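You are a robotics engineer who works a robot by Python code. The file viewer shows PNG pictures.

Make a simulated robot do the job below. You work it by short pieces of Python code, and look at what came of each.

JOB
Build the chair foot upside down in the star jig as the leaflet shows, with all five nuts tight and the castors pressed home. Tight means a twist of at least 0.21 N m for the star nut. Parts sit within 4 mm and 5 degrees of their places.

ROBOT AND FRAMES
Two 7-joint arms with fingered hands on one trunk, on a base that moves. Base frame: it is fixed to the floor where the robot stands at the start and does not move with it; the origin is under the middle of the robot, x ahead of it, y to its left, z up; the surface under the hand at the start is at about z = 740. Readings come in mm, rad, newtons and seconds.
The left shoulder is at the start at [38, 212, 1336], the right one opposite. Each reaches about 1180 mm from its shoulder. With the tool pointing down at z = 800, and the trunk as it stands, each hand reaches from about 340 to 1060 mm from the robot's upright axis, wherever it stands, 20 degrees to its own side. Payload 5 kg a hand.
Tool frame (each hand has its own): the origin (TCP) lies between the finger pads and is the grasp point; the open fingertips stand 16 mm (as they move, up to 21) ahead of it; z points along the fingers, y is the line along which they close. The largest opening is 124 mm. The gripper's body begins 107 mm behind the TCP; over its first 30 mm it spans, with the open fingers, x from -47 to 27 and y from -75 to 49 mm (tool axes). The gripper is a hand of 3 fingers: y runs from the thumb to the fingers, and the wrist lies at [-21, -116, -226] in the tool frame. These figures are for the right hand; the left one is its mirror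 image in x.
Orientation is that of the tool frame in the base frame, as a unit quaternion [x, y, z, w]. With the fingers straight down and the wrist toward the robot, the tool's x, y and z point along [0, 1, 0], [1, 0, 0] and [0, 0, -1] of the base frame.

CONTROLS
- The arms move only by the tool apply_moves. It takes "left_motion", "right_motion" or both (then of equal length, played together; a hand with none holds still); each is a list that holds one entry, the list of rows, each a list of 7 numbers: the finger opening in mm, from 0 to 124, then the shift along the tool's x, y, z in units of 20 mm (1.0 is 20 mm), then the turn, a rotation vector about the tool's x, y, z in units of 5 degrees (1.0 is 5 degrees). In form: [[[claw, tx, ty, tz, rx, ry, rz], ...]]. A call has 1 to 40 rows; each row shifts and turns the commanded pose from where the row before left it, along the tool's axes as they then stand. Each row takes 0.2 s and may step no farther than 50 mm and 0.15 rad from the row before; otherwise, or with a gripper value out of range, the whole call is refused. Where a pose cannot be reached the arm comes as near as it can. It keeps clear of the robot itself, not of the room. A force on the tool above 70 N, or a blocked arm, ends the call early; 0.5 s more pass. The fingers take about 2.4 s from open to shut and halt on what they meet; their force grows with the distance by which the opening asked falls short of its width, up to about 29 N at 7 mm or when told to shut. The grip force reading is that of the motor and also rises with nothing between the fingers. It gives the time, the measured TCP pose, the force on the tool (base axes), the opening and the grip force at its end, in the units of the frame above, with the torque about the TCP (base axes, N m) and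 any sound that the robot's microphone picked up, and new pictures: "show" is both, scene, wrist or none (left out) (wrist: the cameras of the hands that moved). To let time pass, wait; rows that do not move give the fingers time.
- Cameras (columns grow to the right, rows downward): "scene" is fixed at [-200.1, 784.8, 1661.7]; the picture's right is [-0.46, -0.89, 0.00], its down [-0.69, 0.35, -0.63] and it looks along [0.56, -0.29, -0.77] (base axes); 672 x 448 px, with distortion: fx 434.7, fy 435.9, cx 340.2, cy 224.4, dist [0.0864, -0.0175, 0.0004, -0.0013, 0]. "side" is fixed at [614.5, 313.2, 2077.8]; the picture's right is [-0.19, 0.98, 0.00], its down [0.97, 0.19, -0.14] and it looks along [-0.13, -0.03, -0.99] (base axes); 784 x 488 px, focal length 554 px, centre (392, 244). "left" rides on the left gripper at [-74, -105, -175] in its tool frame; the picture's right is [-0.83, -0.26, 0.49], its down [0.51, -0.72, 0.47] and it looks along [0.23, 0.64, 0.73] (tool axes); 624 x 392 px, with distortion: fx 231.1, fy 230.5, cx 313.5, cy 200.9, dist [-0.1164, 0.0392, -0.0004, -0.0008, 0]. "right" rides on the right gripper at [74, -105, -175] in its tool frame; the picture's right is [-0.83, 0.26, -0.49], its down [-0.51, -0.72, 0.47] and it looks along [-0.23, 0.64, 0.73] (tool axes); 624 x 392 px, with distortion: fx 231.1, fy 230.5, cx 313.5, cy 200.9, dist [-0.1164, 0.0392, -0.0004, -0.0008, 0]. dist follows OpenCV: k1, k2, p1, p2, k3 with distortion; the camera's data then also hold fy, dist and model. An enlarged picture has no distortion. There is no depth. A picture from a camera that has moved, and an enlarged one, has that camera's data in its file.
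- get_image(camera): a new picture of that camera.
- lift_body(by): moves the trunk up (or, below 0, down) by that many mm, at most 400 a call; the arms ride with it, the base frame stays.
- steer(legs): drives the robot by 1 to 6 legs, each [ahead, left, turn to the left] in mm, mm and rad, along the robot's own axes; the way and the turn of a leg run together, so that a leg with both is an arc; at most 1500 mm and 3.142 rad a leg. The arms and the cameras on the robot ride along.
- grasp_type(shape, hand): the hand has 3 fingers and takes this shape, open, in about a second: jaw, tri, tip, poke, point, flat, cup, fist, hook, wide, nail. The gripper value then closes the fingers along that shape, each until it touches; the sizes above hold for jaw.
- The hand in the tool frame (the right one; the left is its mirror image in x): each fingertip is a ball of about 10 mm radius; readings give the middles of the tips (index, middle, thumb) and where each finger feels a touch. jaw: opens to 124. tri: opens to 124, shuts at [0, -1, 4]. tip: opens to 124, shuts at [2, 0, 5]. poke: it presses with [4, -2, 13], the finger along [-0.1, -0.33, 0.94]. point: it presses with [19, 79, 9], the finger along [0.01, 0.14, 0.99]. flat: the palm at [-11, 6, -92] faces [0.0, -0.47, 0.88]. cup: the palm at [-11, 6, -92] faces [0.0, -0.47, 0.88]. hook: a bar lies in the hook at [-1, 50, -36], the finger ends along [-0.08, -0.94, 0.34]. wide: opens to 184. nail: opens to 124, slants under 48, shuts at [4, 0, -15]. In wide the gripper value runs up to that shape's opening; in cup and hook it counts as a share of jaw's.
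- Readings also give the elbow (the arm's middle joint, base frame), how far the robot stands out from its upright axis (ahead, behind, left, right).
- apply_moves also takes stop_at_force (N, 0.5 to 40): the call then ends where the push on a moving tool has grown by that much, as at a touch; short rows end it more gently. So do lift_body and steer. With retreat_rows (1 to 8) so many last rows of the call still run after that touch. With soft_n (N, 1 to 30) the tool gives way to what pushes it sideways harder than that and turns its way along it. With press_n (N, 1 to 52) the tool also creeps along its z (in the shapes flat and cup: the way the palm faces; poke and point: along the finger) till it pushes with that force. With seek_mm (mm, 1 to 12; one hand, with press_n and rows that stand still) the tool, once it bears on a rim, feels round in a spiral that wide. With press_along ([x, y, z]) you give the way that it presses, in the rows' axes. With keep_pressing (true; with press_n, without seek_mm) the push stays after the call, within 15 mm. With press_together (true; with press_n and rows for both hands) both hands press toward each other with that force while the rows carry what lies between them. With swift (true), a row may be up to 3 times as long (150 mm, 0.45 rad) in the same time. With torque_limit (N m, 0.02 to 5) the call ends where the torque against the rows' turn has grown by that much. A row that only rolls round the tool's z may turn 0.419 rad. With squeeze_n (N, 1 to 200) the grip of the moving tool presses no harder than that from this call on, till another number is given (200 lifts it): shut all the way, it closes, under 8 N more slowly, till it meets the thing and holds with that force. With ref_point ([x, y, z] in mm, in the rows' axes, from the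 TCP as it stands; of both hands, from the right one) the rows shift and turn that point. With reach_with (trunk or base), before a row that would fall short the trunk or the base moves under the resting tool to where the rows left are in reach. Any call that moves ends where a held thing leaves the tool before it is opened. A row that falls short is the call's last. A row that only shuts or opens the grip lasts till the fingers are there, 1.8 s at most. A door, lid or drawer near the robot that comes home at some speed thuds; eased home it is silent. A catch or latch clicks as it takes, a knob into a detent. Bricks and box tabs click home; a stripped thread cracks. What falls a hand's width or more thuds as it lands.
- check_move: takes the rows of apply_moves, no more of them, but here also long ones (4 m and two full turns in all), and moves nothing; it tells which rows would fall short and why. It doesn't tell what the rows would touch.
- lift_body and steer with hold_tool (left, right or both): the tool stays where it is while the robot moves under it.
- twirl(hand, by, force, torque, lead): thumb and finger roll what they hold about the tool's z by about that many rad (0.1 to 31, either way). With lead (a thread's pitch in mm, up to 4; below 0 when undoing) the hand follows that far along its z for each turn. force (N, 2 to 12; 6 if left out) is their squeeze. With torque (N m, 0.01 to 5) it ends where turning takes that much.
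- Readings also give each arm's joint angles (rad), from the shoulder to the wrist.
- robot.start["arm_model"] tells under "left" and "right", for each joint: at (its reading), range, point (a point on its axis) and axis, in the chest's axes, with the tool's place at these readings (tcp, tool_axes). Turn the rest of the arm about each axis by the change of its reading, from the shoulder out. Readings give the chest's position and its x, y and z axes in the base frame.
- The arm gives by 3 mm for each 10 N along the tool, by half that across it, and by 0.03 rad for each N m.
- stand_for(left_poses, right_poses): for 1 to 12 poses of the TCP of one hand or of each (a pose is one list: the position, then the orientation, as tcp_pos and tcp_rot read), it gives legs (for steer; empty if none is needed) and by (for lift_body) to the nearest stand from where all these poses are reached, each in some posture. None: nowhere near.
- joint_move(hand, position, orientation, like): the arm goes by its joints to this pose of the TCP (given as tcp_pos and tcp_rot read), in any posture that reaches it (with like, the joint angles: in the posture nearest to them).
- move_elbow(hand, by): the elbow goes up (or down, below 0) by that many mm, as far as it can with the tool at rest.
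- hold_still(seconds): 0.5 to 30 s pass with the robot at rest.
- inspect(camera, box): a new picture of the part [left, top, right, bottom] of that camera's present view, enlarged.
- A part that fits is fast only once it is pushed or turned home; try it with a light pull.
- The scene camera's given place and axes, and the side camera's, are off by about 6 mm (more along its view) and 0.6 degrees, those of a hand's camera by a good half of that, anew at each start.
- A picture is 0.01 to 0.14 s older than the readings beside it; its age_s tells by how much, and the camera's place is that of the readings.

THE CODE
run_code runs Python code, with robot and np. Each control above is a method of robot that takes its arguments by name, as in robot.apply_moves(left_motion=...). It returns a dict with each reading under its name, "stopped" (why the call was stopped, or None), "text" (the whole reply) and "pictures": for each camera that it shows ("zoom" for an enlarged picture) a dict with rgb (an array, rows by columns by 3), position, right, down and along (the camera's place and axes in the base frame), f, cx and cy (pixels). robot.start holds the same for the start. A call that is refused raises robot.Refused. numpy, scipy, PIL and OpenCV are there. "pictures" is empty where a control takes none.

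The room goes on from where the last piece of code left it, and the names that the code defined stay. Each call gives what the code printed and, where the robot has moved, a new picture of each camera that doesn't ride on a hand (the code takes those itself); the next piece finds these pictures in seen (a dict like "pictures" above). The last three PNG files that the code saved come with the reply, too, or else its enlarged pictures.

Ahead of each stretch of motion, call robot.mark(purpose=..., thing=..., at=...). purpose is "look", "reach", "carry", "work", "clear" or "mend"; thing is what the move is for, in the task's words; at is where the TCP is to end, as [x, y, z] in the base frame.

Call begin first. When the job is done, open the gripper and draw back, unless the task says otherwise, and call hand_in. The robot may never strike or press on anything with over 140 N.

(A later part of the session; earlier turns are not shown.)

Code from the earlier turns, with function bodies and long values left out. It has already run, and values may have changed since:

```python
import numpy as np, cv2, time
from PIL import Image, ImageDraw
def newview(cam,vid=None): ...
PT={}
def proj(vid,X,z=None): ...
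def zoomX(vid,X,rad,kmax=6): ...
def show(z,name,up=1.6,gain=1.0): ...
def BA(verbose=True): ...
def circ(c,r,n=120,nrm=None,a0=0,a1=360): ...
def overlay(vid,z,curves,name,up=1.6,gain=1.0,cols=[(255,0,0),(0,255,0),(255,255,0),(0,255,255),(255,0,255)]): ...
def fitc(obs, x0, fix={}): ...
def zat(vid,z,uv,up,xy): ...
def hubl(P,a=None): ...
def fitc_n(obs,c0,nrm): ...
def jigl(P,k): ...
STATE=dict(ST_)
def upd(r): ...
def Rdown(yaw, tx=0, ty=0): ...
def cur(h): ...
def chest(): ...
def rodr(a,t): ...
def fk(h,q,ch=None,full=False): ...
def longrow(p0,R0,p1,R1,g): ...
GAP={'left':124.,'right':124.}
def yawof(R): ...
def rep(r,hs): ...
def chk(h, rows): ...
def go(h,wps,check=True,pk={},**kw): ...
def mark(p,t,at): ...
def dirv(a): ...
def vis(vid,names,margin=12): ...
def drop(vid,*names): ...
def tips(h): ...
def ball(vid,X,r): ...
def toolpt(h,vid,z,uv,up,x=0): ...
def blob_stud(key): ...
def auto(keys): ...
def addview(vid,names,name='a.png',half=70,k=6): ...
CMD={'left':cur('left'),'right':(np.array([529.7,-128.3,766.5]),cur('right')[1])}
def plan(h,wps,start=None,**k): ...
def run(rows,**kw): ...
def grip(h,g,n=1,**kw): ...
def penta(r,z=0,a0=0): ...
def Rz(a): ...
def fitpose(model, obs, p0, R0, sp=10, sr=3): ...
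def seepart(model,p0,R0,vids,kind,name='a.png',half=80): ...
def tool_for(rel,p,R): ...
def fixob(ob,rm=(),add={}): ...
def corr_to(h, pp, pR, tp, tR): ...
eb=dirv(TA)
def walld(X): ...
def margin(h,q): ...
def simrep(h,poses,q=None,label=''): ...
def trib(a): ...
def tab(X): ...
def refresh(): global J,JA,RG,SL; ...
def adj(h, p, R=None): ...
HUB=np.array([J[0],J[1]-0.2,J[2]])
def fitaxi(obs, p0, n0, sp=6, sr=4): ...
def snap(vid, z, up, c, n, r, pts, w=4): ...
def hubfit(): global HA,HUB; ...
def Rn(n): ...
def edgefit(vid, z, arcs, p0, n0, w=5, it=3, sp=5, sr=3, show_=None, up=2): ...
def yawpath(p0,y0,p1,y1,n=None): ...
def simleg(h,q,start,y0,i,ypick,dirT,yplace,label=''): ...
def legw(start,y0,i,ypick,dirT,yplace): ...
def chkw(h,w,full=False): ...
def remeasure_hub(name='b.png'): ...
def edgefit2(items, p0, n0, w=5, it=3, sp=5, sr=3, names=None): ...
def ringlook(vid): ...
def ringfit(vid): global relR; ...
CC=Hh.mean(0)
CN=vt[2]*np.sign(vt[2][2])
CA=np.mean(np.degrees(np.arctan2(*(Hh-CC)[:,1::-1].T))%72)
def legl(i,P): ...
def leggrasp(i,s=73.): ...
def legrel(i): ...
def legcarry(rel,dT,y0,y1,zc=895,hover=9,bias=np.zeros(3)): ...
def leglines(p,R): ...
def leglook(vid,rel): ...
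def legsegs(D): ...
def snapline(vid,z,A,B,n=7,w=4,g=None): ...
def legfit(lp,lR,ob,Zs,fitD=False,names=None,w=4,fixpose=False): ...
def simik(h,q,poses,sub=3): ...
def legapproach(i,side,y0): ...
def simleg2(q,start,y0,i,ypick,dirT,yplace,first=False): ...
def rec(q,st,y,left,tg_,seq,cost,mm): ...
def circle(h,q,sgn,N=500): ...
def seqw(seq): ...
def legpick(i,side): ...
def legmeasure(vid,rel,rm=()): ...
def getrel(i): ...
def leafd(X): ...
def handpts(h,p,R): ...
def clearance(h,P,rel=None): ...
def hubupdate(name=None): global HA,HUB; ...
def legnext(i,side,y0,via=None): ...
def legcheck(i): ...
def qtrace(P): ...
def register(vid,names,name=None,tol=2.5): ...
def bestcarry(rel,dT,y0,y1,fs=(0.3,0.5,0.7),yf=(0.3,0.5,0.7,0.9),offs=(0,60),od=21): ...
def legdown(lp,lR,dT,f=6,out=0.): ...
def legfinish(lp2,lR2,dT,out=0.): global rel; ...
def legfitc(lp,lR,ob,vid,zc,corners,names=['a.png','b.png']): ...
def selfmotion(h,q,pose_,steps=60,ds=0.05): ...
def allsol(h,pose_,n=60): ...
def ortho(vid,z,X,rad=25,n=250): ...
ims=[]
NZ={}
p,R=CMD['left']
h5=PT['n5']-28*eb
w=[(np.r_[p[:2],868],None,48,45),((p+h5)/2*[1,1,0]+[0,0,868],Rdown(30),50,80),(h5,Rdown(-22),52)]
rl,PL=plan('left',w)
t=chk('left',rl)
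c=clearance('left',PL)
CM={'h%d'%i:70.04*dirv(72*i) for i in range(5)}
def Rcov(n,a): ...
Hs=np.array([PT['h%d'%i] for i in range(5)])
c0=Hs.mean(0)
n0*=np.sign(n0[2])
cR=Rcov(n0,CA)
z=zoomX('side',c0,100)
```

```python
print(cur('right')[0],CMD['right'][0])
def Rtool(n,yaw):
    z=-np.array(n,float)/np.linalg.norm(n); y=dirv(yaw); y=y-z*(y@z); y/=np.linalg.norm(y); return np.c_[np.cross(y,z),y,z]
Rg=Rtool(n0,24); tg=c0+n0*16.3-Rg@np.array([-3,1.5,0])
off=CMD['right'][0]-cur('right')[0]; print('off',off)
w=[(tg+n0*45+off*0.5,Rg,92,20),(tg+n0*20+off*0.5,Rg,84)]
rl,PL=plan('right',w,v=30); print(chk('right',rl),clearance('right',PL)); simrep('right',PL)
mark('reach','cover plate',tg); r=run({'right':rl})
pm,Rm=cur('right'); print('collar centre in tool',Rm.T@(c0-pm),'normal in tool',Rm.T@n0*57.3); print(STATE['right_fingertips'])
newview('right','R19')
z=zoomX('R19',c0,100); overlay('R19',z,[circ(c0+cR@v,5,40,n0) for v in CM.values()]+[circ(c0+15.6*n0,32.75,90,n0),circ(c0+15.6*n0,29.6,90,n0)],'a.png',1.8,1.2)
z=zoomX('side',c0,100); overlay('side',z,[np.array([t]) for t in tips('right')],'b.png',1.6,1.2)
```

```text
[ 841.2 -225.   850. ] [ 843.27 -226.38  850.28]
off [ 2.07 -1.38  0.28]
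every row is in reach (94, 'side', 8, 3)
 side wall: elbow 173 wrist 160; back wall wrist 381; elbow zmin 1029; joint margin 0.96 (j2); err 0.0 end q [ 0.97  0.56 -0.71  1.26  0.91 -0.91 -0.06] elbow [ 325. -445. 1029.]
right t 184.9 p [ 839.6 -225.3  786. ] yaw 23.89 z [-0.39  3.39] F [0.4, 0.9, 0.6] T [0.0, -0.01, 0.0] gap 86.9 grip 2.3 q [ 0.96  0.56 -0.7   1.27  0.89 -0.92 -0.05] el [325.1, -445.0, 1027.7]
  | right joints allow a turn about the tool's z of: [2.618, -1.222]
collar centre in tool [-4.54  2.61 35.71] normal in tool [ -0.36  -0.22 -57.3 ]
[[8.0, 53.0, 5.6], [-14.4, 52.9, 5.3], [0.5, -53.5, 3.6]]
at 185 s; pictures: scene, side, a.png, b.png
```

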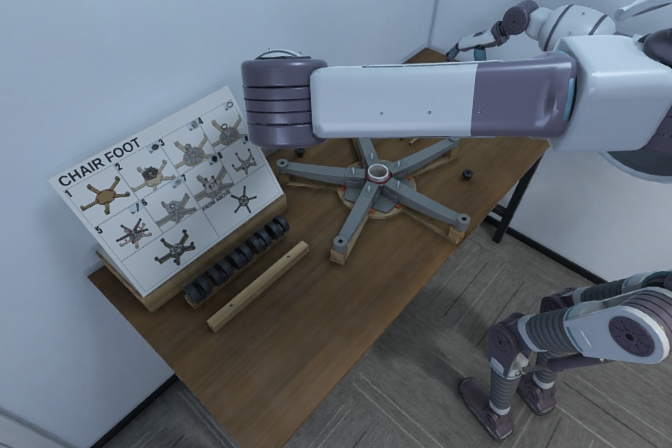

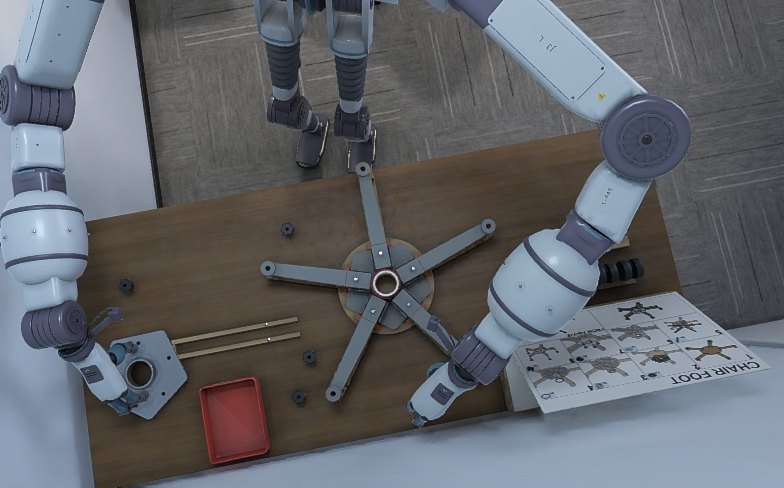

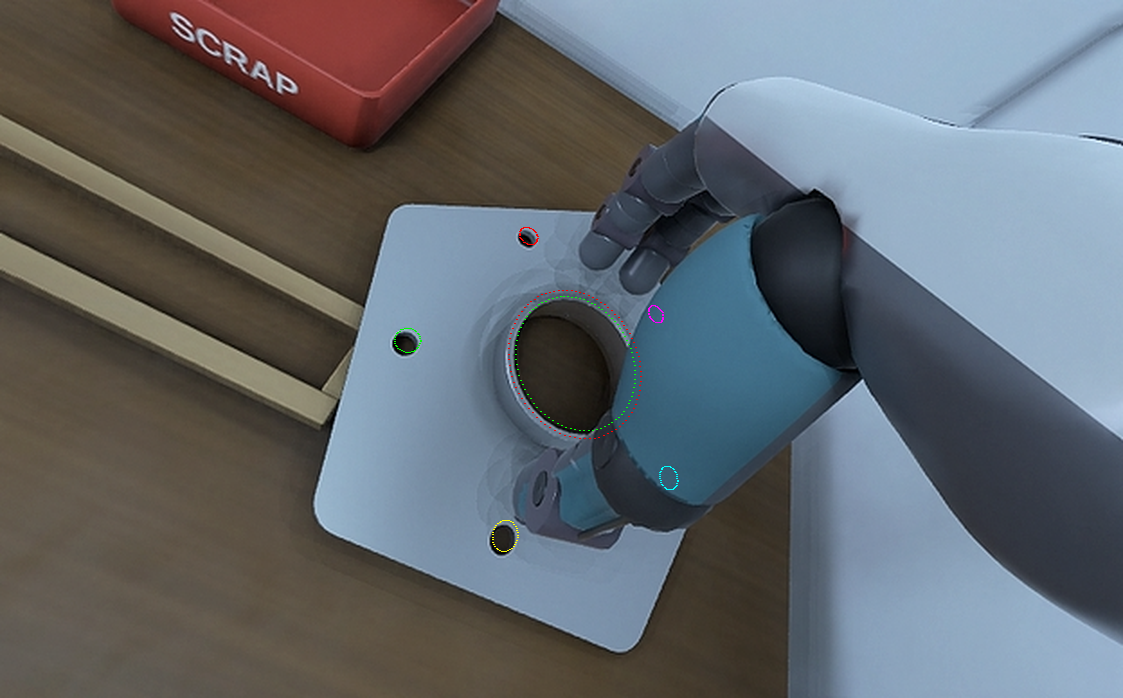

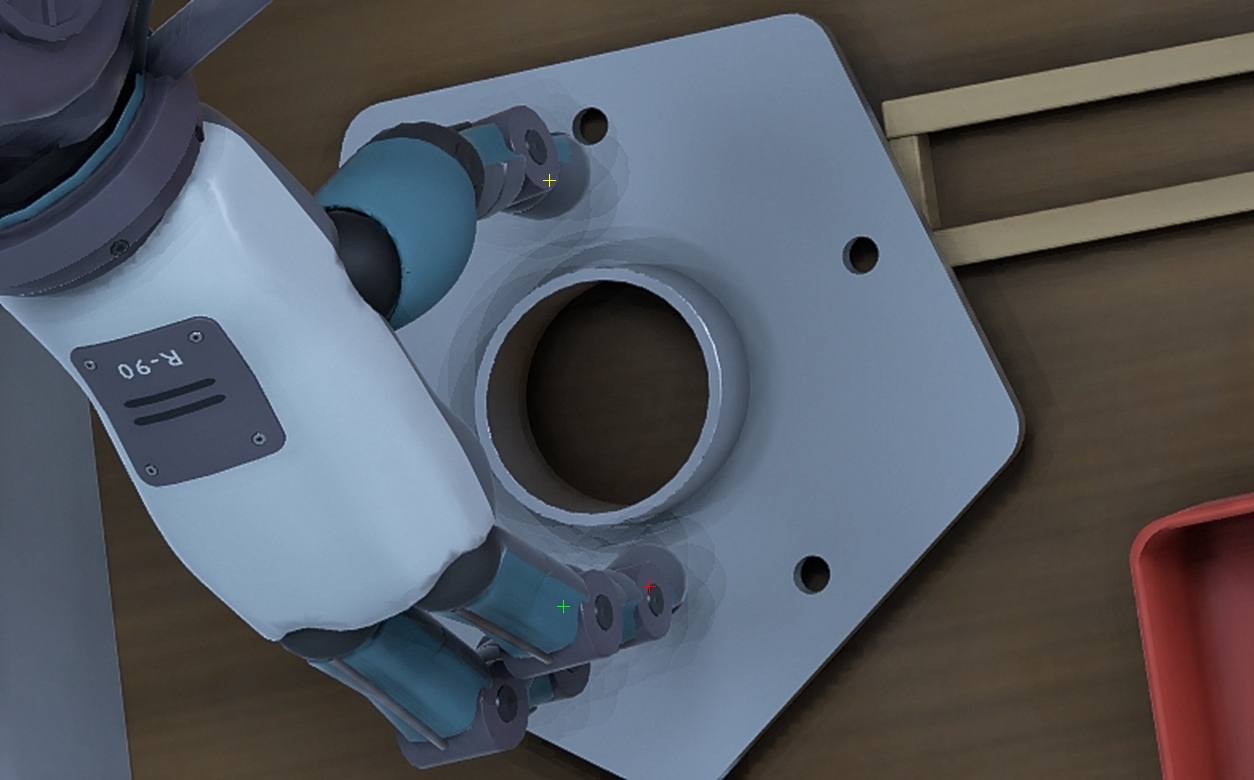

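```python
pm,Rm=cur('right'); d=Rm@(Rm.T@(c0-pm)-np.array([-3,1.5,15.6])); t=CMD['right'][0]+d
mark('reach','cover plate',pm+d)
r=go('right',[(t,None,78)],pk=dict(v=7,acc=0.5),stop_at_force=3)
pm,Rm=cur('right'); print('collar centre in tool',Rm.T@(c0-pm))
r=grip('right',0,3,squeeze_n=28)
if r['right_grip_force']<20: r=grip('right',0,2)
print(STATE['right_fingertips'])
newview('right','R20')
ob=seepart(CM,c0,cR,['side','R20'],'hole',name='c.png')
z=zoomX('R20',c0,70); show(z,'a.png',1.8,1.2)
```

```text
right t 186.2 p [ 841.1 -225.9  765.7] yaw 23.89 z [-0.23  3.43] F [-0.4, 0.8, -0.1] T [0.0, 0.0, 0.0] gap 79.3 grip 0.1 q [ 0.96  0.54 -0.7   1.23  0.9  -0.89 -0.08] el [323.0, -436.2, 1021.4]
  | right joints allow a turn about the tool's z of: [2.443, -1.222]
collar centre in tool [-2.22  1.8  15.5 ]
right t 187.3 p [ 841.  -225.9  765.8] yaw 23.73 z [-0.22  3.43] F [-0.4, 0.0, 3.1] T [0.01, 0.01, -0.02] gap 62.8 grip 0.1 q [ 0.96  0.54 -0.7   1.23  0.9  -0.89 -0.08] el [323.0, -436.2, 1021.4]
  | left_mean force: [0.09, 0.01, 0.11] | right_mean force: [0.36, 0.12, 1.58] | right_touch: [[12.2, 41.3, 13.6], [-10.9, 35.0, 9.9], [5.6, -46.9, 16.7]] | right joints allow a turn about the tool's z of: [2.443, -1.222]
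right t 188.2 p [ 841.1 -226.1  765.7] yaw 23.73 z [-0.42  3.55] F [-0.1, 0.3, 1.3] T [0.03, 0.03, -0.06] gap 55.5 grip 27.7 q [ 0.96  0.54 -0.7   1.23  0.9  -0.89 -0.07] el [323.0, -436.2, 1021.4]
  | left_mean force: [0.0, 0.14, 0.15] | right_mean force: [-0.37, -0.31, 2.12] | right_touch: [[9.3, 33.5, 5.8], [-11.8, 32.5, 5.5], [1.0, -30.1, 4.5]] | right joints allow a turn about the tool's z of: [2.443, -1.222]
[[8.9, 40.2, 5.9], [-16.0, 38.9, 4.9], [-0.2, -36.9, 4.2]]
at 188 s; pictures: scene, side, c.png, a.png
```

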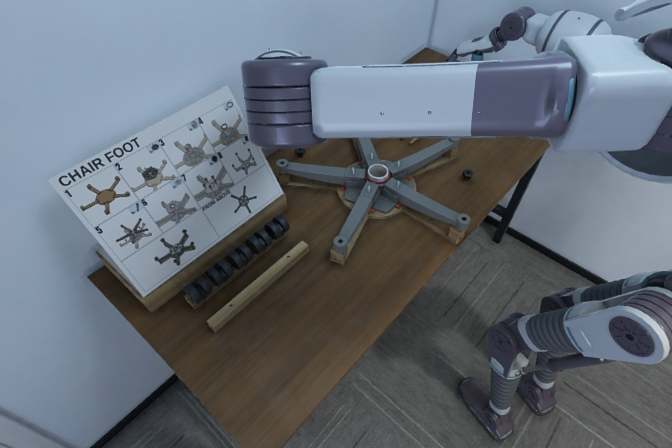

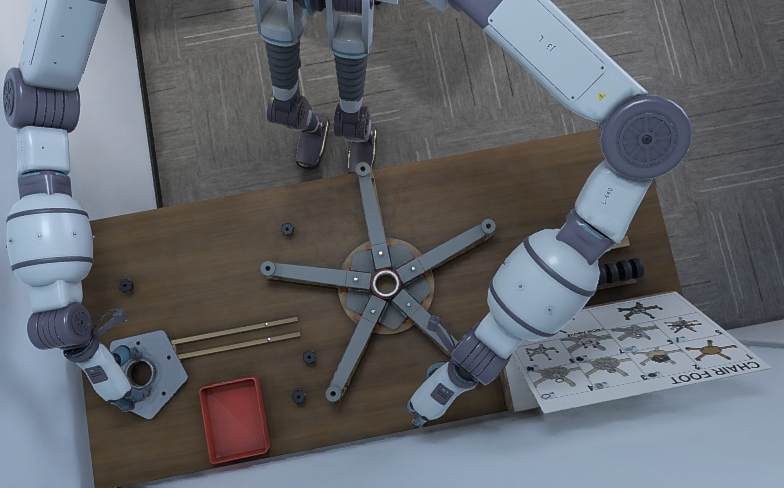

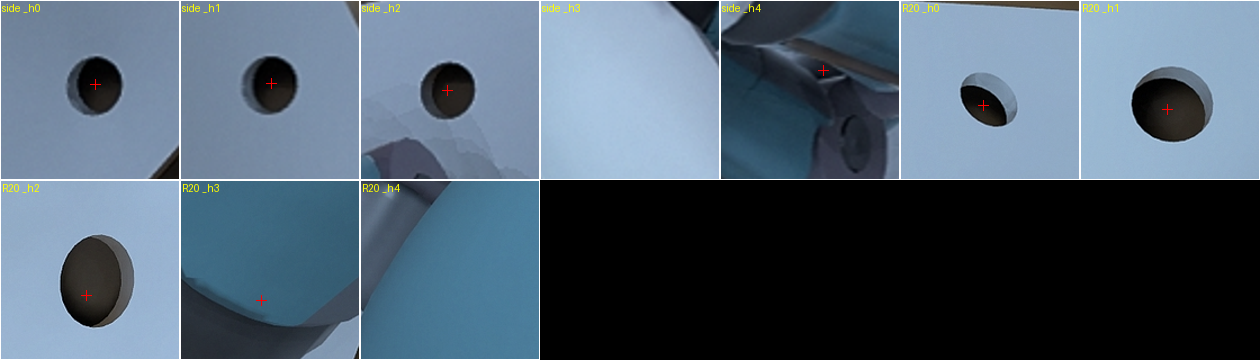

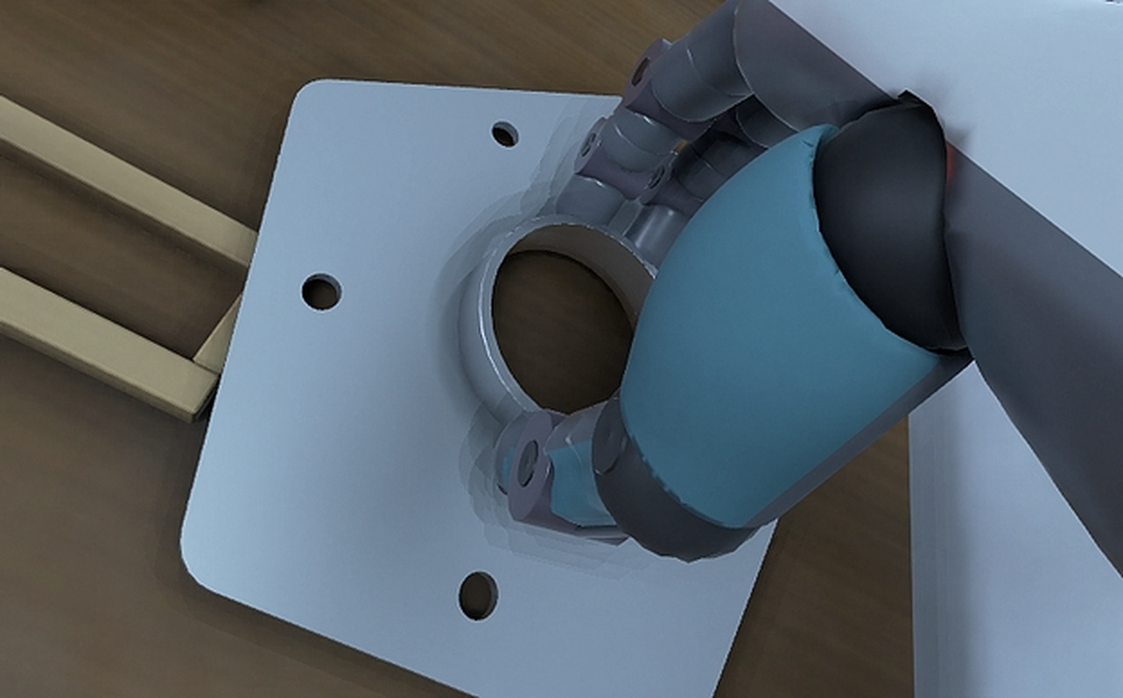

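```python
ob1=[o for o in ob if o[0]=='side' and o[1] in('h0','h1','h2')]
cp,cR1=fitpose(CM,ob1,c0,cR,sp=1.5,sr=0.6)
pm,Rm=cur('right'); relC=(Rm.T@(cp-pm),Rm.T@cR1); print(relC)
tpC,tRC=tool_for(relC,np.r_[HUB[:2],818+4+7],Rz(HA)); p,R=CMD['right']
w=[(np.r_[p[:2],870],None,None,70),(np.r_[tpC[:2],872],tRC,None,22),(tpC,tRC,None)]
rl,PL=plan('right',w,v=32,acc=0.22); t=chk('right',rl); c=clearance('right',PL); print(t,c,len(rl)); simrep('right',PL)
for q in PL: print(q[0].round(),end=' ')
if 'every' in t and c[0]>20:
    mark('carry','cover plate',tpC); r=run({'right':rl}); print(STATE['right_fingertips'])
    newview('right','R21'); pm,Rm=cur('right'); cp,cR1=pm+Rm@relC[0],Rm@relC[1]
    ob=seepart(CM,cp,cR1,['side','scene','R21'],'hole',name='c.png')
    show(zoomX('side',cp,110),'a.png',1.6,1.2); show(zoomX('R21',cp,90),'b.png',1.8,1.2)
```

```text
fit res 0.37 delta [-0.26  0.3  -0.11 -0.22  0.08  0.52]
(array([-1.7 ,  1.8 , 15.63]), array([[ 0.58,  0.81, -0.  ],
       [ 0.81, -0.58,  0.  ],
       [-0.  , -0.  , -1.  ]]))
every row is in reach (95, 'side', 8, 2) 26
 side wall: elbow 174 wrist 160; back wall wrist 383; elbow zmin 936; joint margin 0.38 (j2); err 0.0 end q [ 0.84 -0.02 -1.15  1.73  0.03 -1.53  0.83] elbow [ 302. -170.  936.]
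[ 844. -227.  773.] [ 844. -227.  787.] [ 844. -227.  808.] [ 841. -222.  835.] [ 831. -205.  859.] [ 816. -180.  869.] [ 800. -153.  870.] [ 784. -126.  870.] [768. -99. 870.] [752. -72. 871.] [736. -45. 871.] [720. -18. 871.] [704.   9. 871.] [688.  36. 871.] [672.  63. 871.] [655.  90. 871.] [639. 116. 871.] [623. 143. 871.] [607. 170. 872.] [591. 197. 872.] [575. 224. 872.] [559. 251. 872.] [545. 275. 872.] [536. 291. 865.] [534. 294. 852.] [534. 294. 845.] right t 193.8 p [530.9 297.1 843.4] yaw 21.51 z [ 0.03 -0.16] F [0.4, -0.8, -3.9] T [-0.03, -0.02, 0.02] gap 53.7 grip 27.9 q [ 0.83 -0.03 -1.15  1.73  0.02 -1.52  0.84] el [298.3, -167.1, 935.0]
  | right_touch: [[8.2, 33.1, 4.8], [-11.7, 33.3, 5.9], [0.4, -28.6, 3.9]] | right joints allow a turn about the tool's z of: [1.047, -2.967]
[[8.4, 39.6, 5.0], [-15.8, 37.6, 4.7], [-0.2, -36.9, 4.2]]
at 194 s; pictures: scene, side, c.png, a.png, b.png
```

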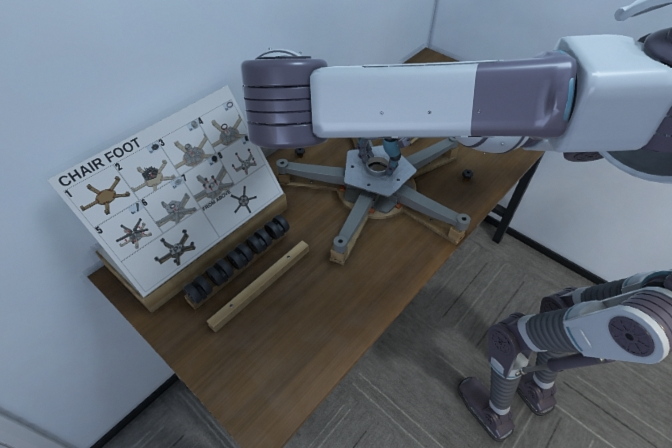

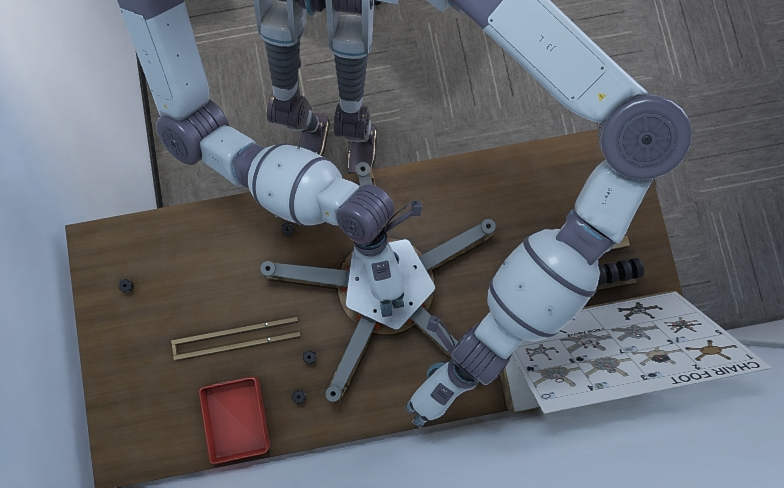

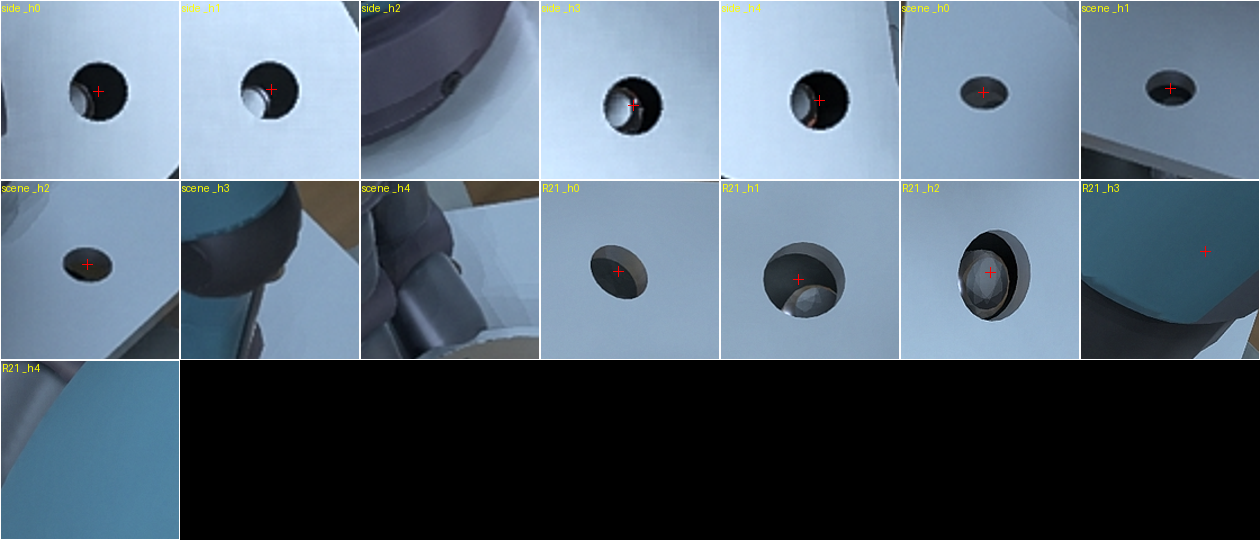

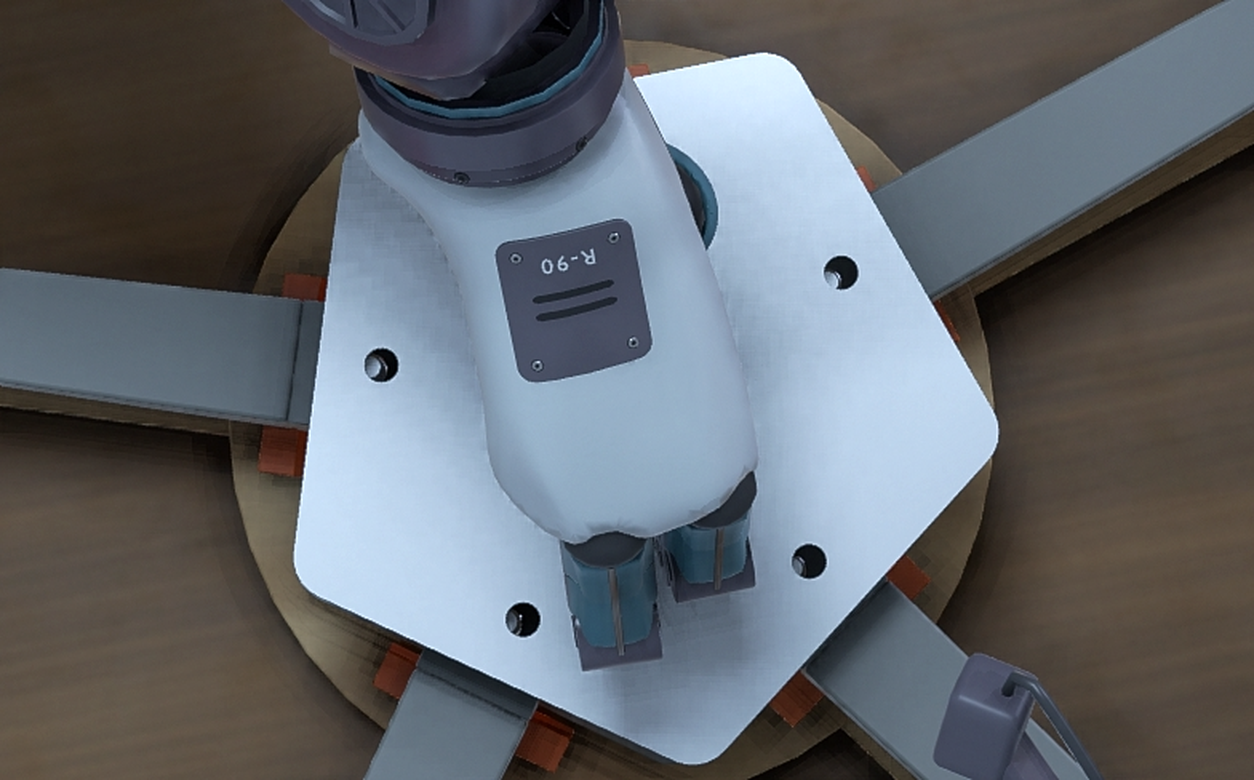

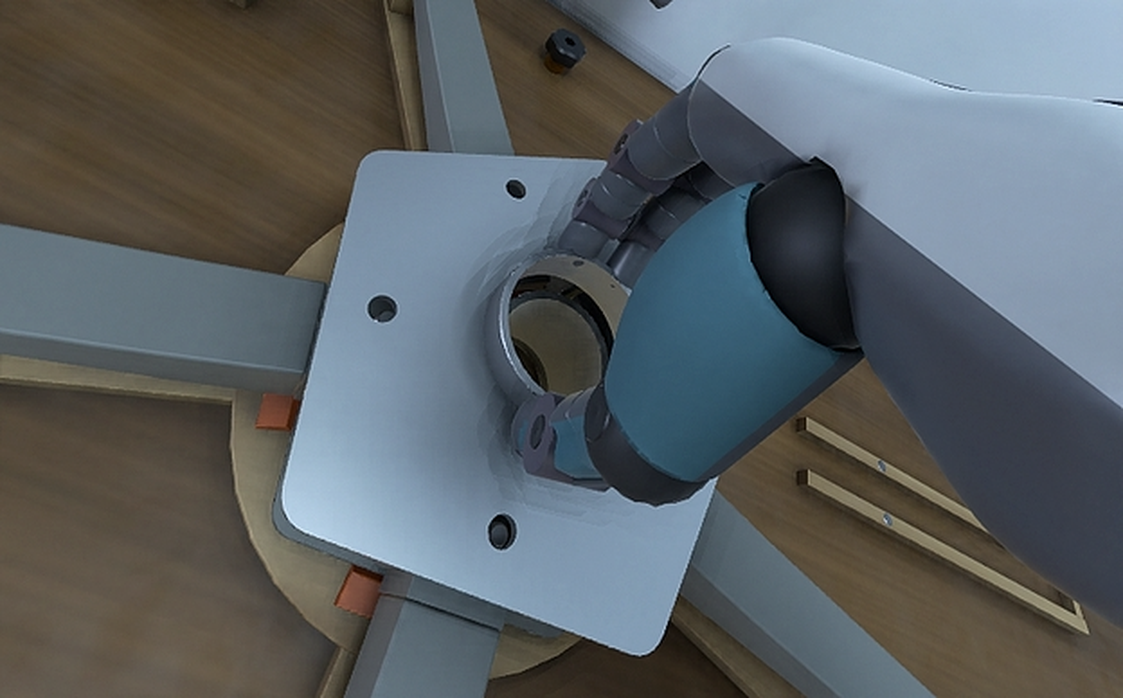

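```python
ob1=fixob([o for o in ob if o[0]!='R21'],add={('side','h1'):(89.5,89.5)})
cp2,cR2=fitpose(CM,ob1,cp,cR1,sp=5,sr=3)
print(cp2,'ang',np.degrees(np.arctan2(cR2[1,0],cR2[0,0])),'n',cR2[:,2]*57.3,HUB,HA)
for i in range(5): print((cp2+cR2@(CM['h%d'%i]-[0,0,4]))-(HUB+70.04*dirv(HA+72*i)+[0,0,66]))
```

```text
fit res 0.41 delta [ 1.04  0.83 -0.36  0.27  0.28  1.05]
[534.25 296.96 827.41] ang 58.199266946579755 n [ 0.27 -0.14 57.3 ] [536.03 293.29 752.  ] 57.26482113711777
[-2.77  4.29  5.38]
[-2.68  2.95  5.75]
[-1.38  2.62  5.65]
[-0.66  3.76  5.21]
[-1.52  4.79  5.04]
at 194 s; pictures: none, as the robot has not moved
```

```python
pm,Rm=cur('right'); relC=(Rm.T@(cp2-pm),Rm.T@cR2)
a,Ra=corr_to('right',cp2,cR2,np.r_[HUB[:2],824.5],Rz(HA))
mark('carry','cover plate',a-[0,0,20])
r=go('right',[(a,Ra,None)],pk=dict(v=5,acc=0.5))
def covmeasure():
    pm,Rm=cur('right'); cp,cR1=pm+Rm@relC[0],Rm@relC[1]
    ob=seepart(CM,cp,cR1,['side','scene'],'hole7',name='c.png')
    ob=[o for o in ob if (o[0],o[1]) in [('side','h0'),('side','h1'),('side','h3'),('side','h4'),('scene','h0'),('scene','h1'),('scene','h2')]]
    return cp,cR1,ob
cp,cR1,ob=covmeasure(); cp2,cR2=fitpose(CM,ob,cp,cR1,sp=5,sr=3)
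print(cp2,'ang',np.degrees(np.arctan2(cR2[1,0],cR2[0,0])),'n',cR2[:,2]*57.3,HUB,HA)
```

```text
right t 194.8 p [534.1 292.5 841.9] yaw 20.62 z [ 0.12 -0.22] F [0.3, 0.2, -2.3] T [0.01, 0.0, -0.01] gap 53.7 grip 28.2 q [ 0.83 -0.02 -1.14  1.73  0.02 -1.53  0.84] el [298.7, -168.5, 934.3]
  | right_touch: [[7.4, 33.0, 5.5], [-12.8, 32.9, 4.3], [0.1, -28.8, 3.4]] | right joints allow a turn about the tool's z of: [1.047, -2.967]
fit res 0.23 delta [-1.07  0.02 -0.96  0.03  0.1   0.06]
[536.4  292.31 824.95] ang 57.36676123736833 n [ 0.27 -0.11 57.3 ] [536.03 293.29 752.  ] 57.26482113711777
at 195 s; pictures: scene, side, c.png
```

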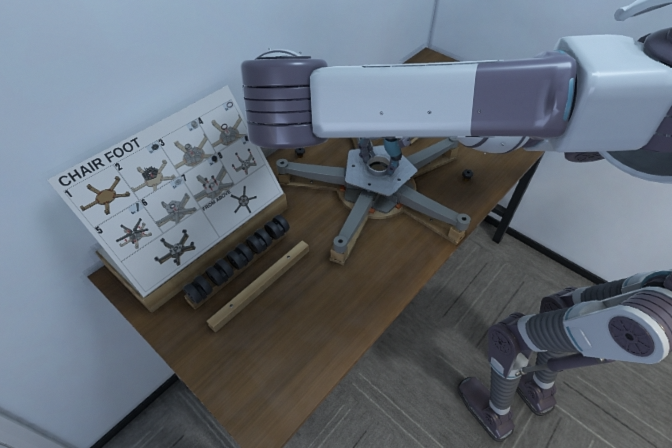

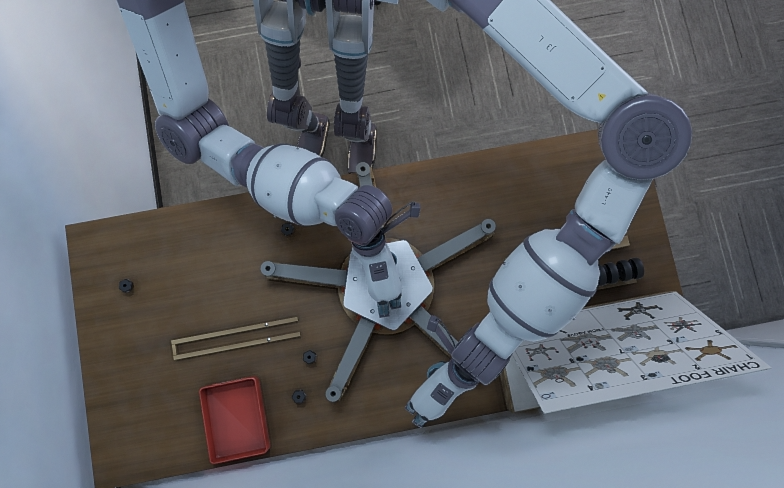

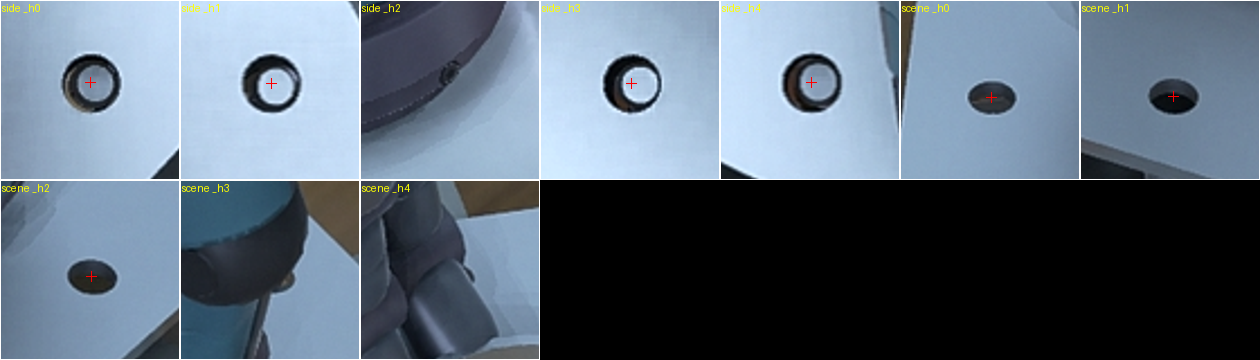

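```python
pm,Rm=cur('right'); relC=(Rm.T@(cp2-pm),Rm.T@cR2)
a=CMD['right'][0]+np.r_[(HUB-cp2)[:2]*0.85,-1.5]
mark('carry','cover plate',pm-[0,0,21])
r=go('right',[(a,None,None,1.0),(a-[0,0,21],None,None)],pk=dict(v=4,acc=0.6),stop_at_force=6)
cp,cR1,ob=covmeasure(); cp2,cR2=fitpose(CM,ob,cp,cR1,sp=5,sr=3)
print(cp,cp2,'ang',np.degrees(np.arctan2(cR2[1,0],cR2[0,0])),'n',cR2[:,2]*57.3,HUB,HA)
show(zoomX('scene',cp,90),'a.png',1.8,1.2)
```

```text
right t 196.5 p [533.9 292.9 820.4] yaw 20.62 z [ 0.19 -0.13] F [-0.3, -1.3, 2.2] T [0.02, -0.02, 0.0] gap 53.7 grip 27.8 q [ 0.81 -0.02 -1.15  1.7   0.   -1.49  0.85] el [289.7, -171.9, 933.0]
  | right_touch: [[8.0, 33.3, 5.2], [-12.0, 32.8, 5.2], [-0.3, -29.6, 3.9]] | right joints allow a turn about the tool's z of: [1.222, -2.967]
fit res 7.35 delta [ 1.2   0.14  1.4  -0.46 -1.21  0.66]
[536.22 292.74 803.46] [537.42 292.88 804.86] ang 58.02745386402448 n [-1.01  0.25 57.29] [536.03 293.29 752.  ] 57.26482113711777
at 197 s; pictures: scene, side, c.png, a.png
```

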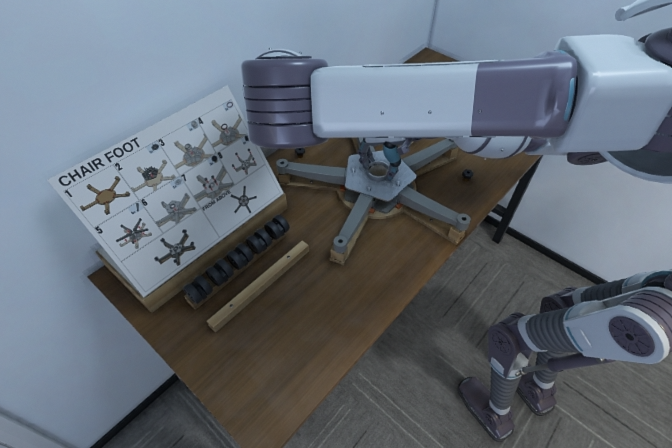

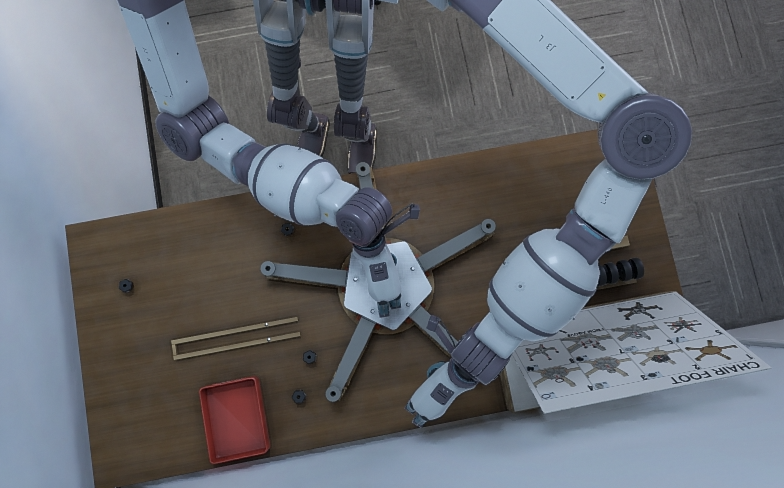

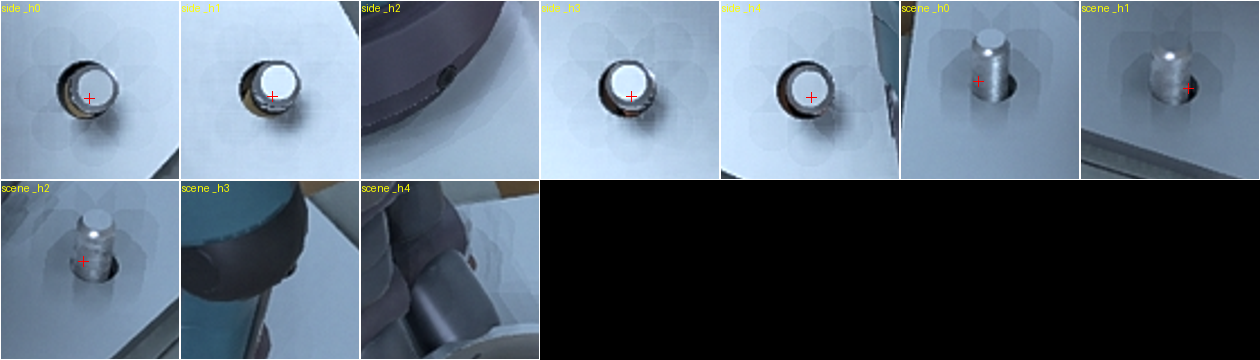

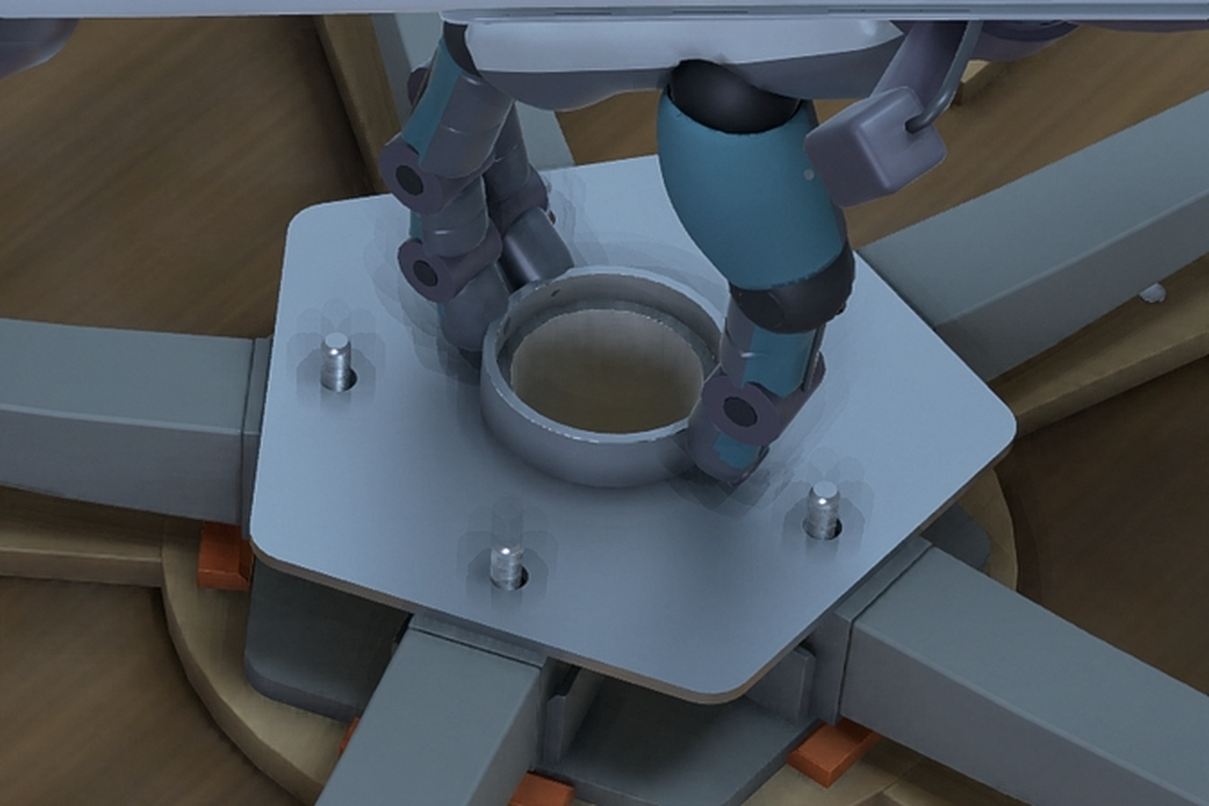

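```python
p,R=CMD['right']; mark('clear','cover plate',p+[0,0,45]); r=grip('right',76,1)
h3=np.r_[PT['n3'][:2],845]
w=[(np.r_[p[:2],868],None,78,35),(np.r_[h3[:2],866],Rdown(33),80,20),(h3,Rdown(33),80)]
rl,PL=plan('right',w); t=chk('right',rl); c=clearance('right',PL); print(t,c); simrep('right',PL)
if 'every' in t and c[0]>15:
    mark('reach','star nut',h3); r=run({'right':rl})
    newview('side'); hubupdate('c.png'); show(zoomX('side',HUB+[0,0,50],110),'a.png',1.6,1.0)
    mark('reach','star nut',PT['n5']); r=upd(robot.grasp_type(shape='tip',hand='left')); GAP['left']=124; rep(r,['left']); print(STATE['left_fingertips'])
    newview('left','L17'); show(zoomX('L17',PT['n5']+[0,0,40],110),'b.png',1.8,1.2)
```

```text
right t 198.5 p [533.8 292.9 820.5] yaw 20.62 z [ 0.12 -0.22] F [-0.7, -0.3, 0.0] T [0.01, 0.02, -0.02] gap 77.8 grip 0.0 q [ 0.81 -0.02 -1.15  1.7   0.   -1.49  0.85] el [289.7, -171.9, 933.0]
  | left_mean force: [0.2, 0.14, -0.06] | right_mean force: [0.17, 0.02, -0.24] | right joints allow a turn about the tool's z of: [1.222, -2.967]
every row is in reach (145, 'back', 0, 8)
 side wall: elbow 333 wrist 548; back wall wrist 338; elbow zmin 933; joint margin 0.38 (j2); err 0.0 end q [ 1.01  0.18 -0.94  1.5   0.46 -1.2   0.38] elbow [ 372. -269.  995.]
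right t 200.8 p [731.3 149.6 844. ] yaw 32.92 z [-0.16 -0.3 ] F [-0.5, 0.7, 0.5] T [-0.01, 0.01, 0.0] gap 79.7 grip 0.1 q [ 1.    0.17 -0.94  1.5   0.45 -1.21  0.37] el [368.1, -263.9, 992.7]
  | right joints allow a turn about the tool's z of: [1.92, -2.269]
hub [536.   293.28 752.  ] 57.25 (1, 2, 3)
left t 201.7 p [739.4 424.  852.6] yaw -22.02 z [-0.29  0.22] F [0.6, 0.9, 0.5] T [0.0, 0.01, 0.01] gap 116.3 grip 0.1 q [ 1.78  1.1  -2.03  1.54  1.43 -0.4   0.16] el [284.0, 619.8, 1298.0]
[[-1.1, 69.2, 4.1], [13.4, -4.7, -54.2], [-0.3, -71.2, 1.6]]
at 202 s; pictures: scene, side, c.png, a.png, b.png
```

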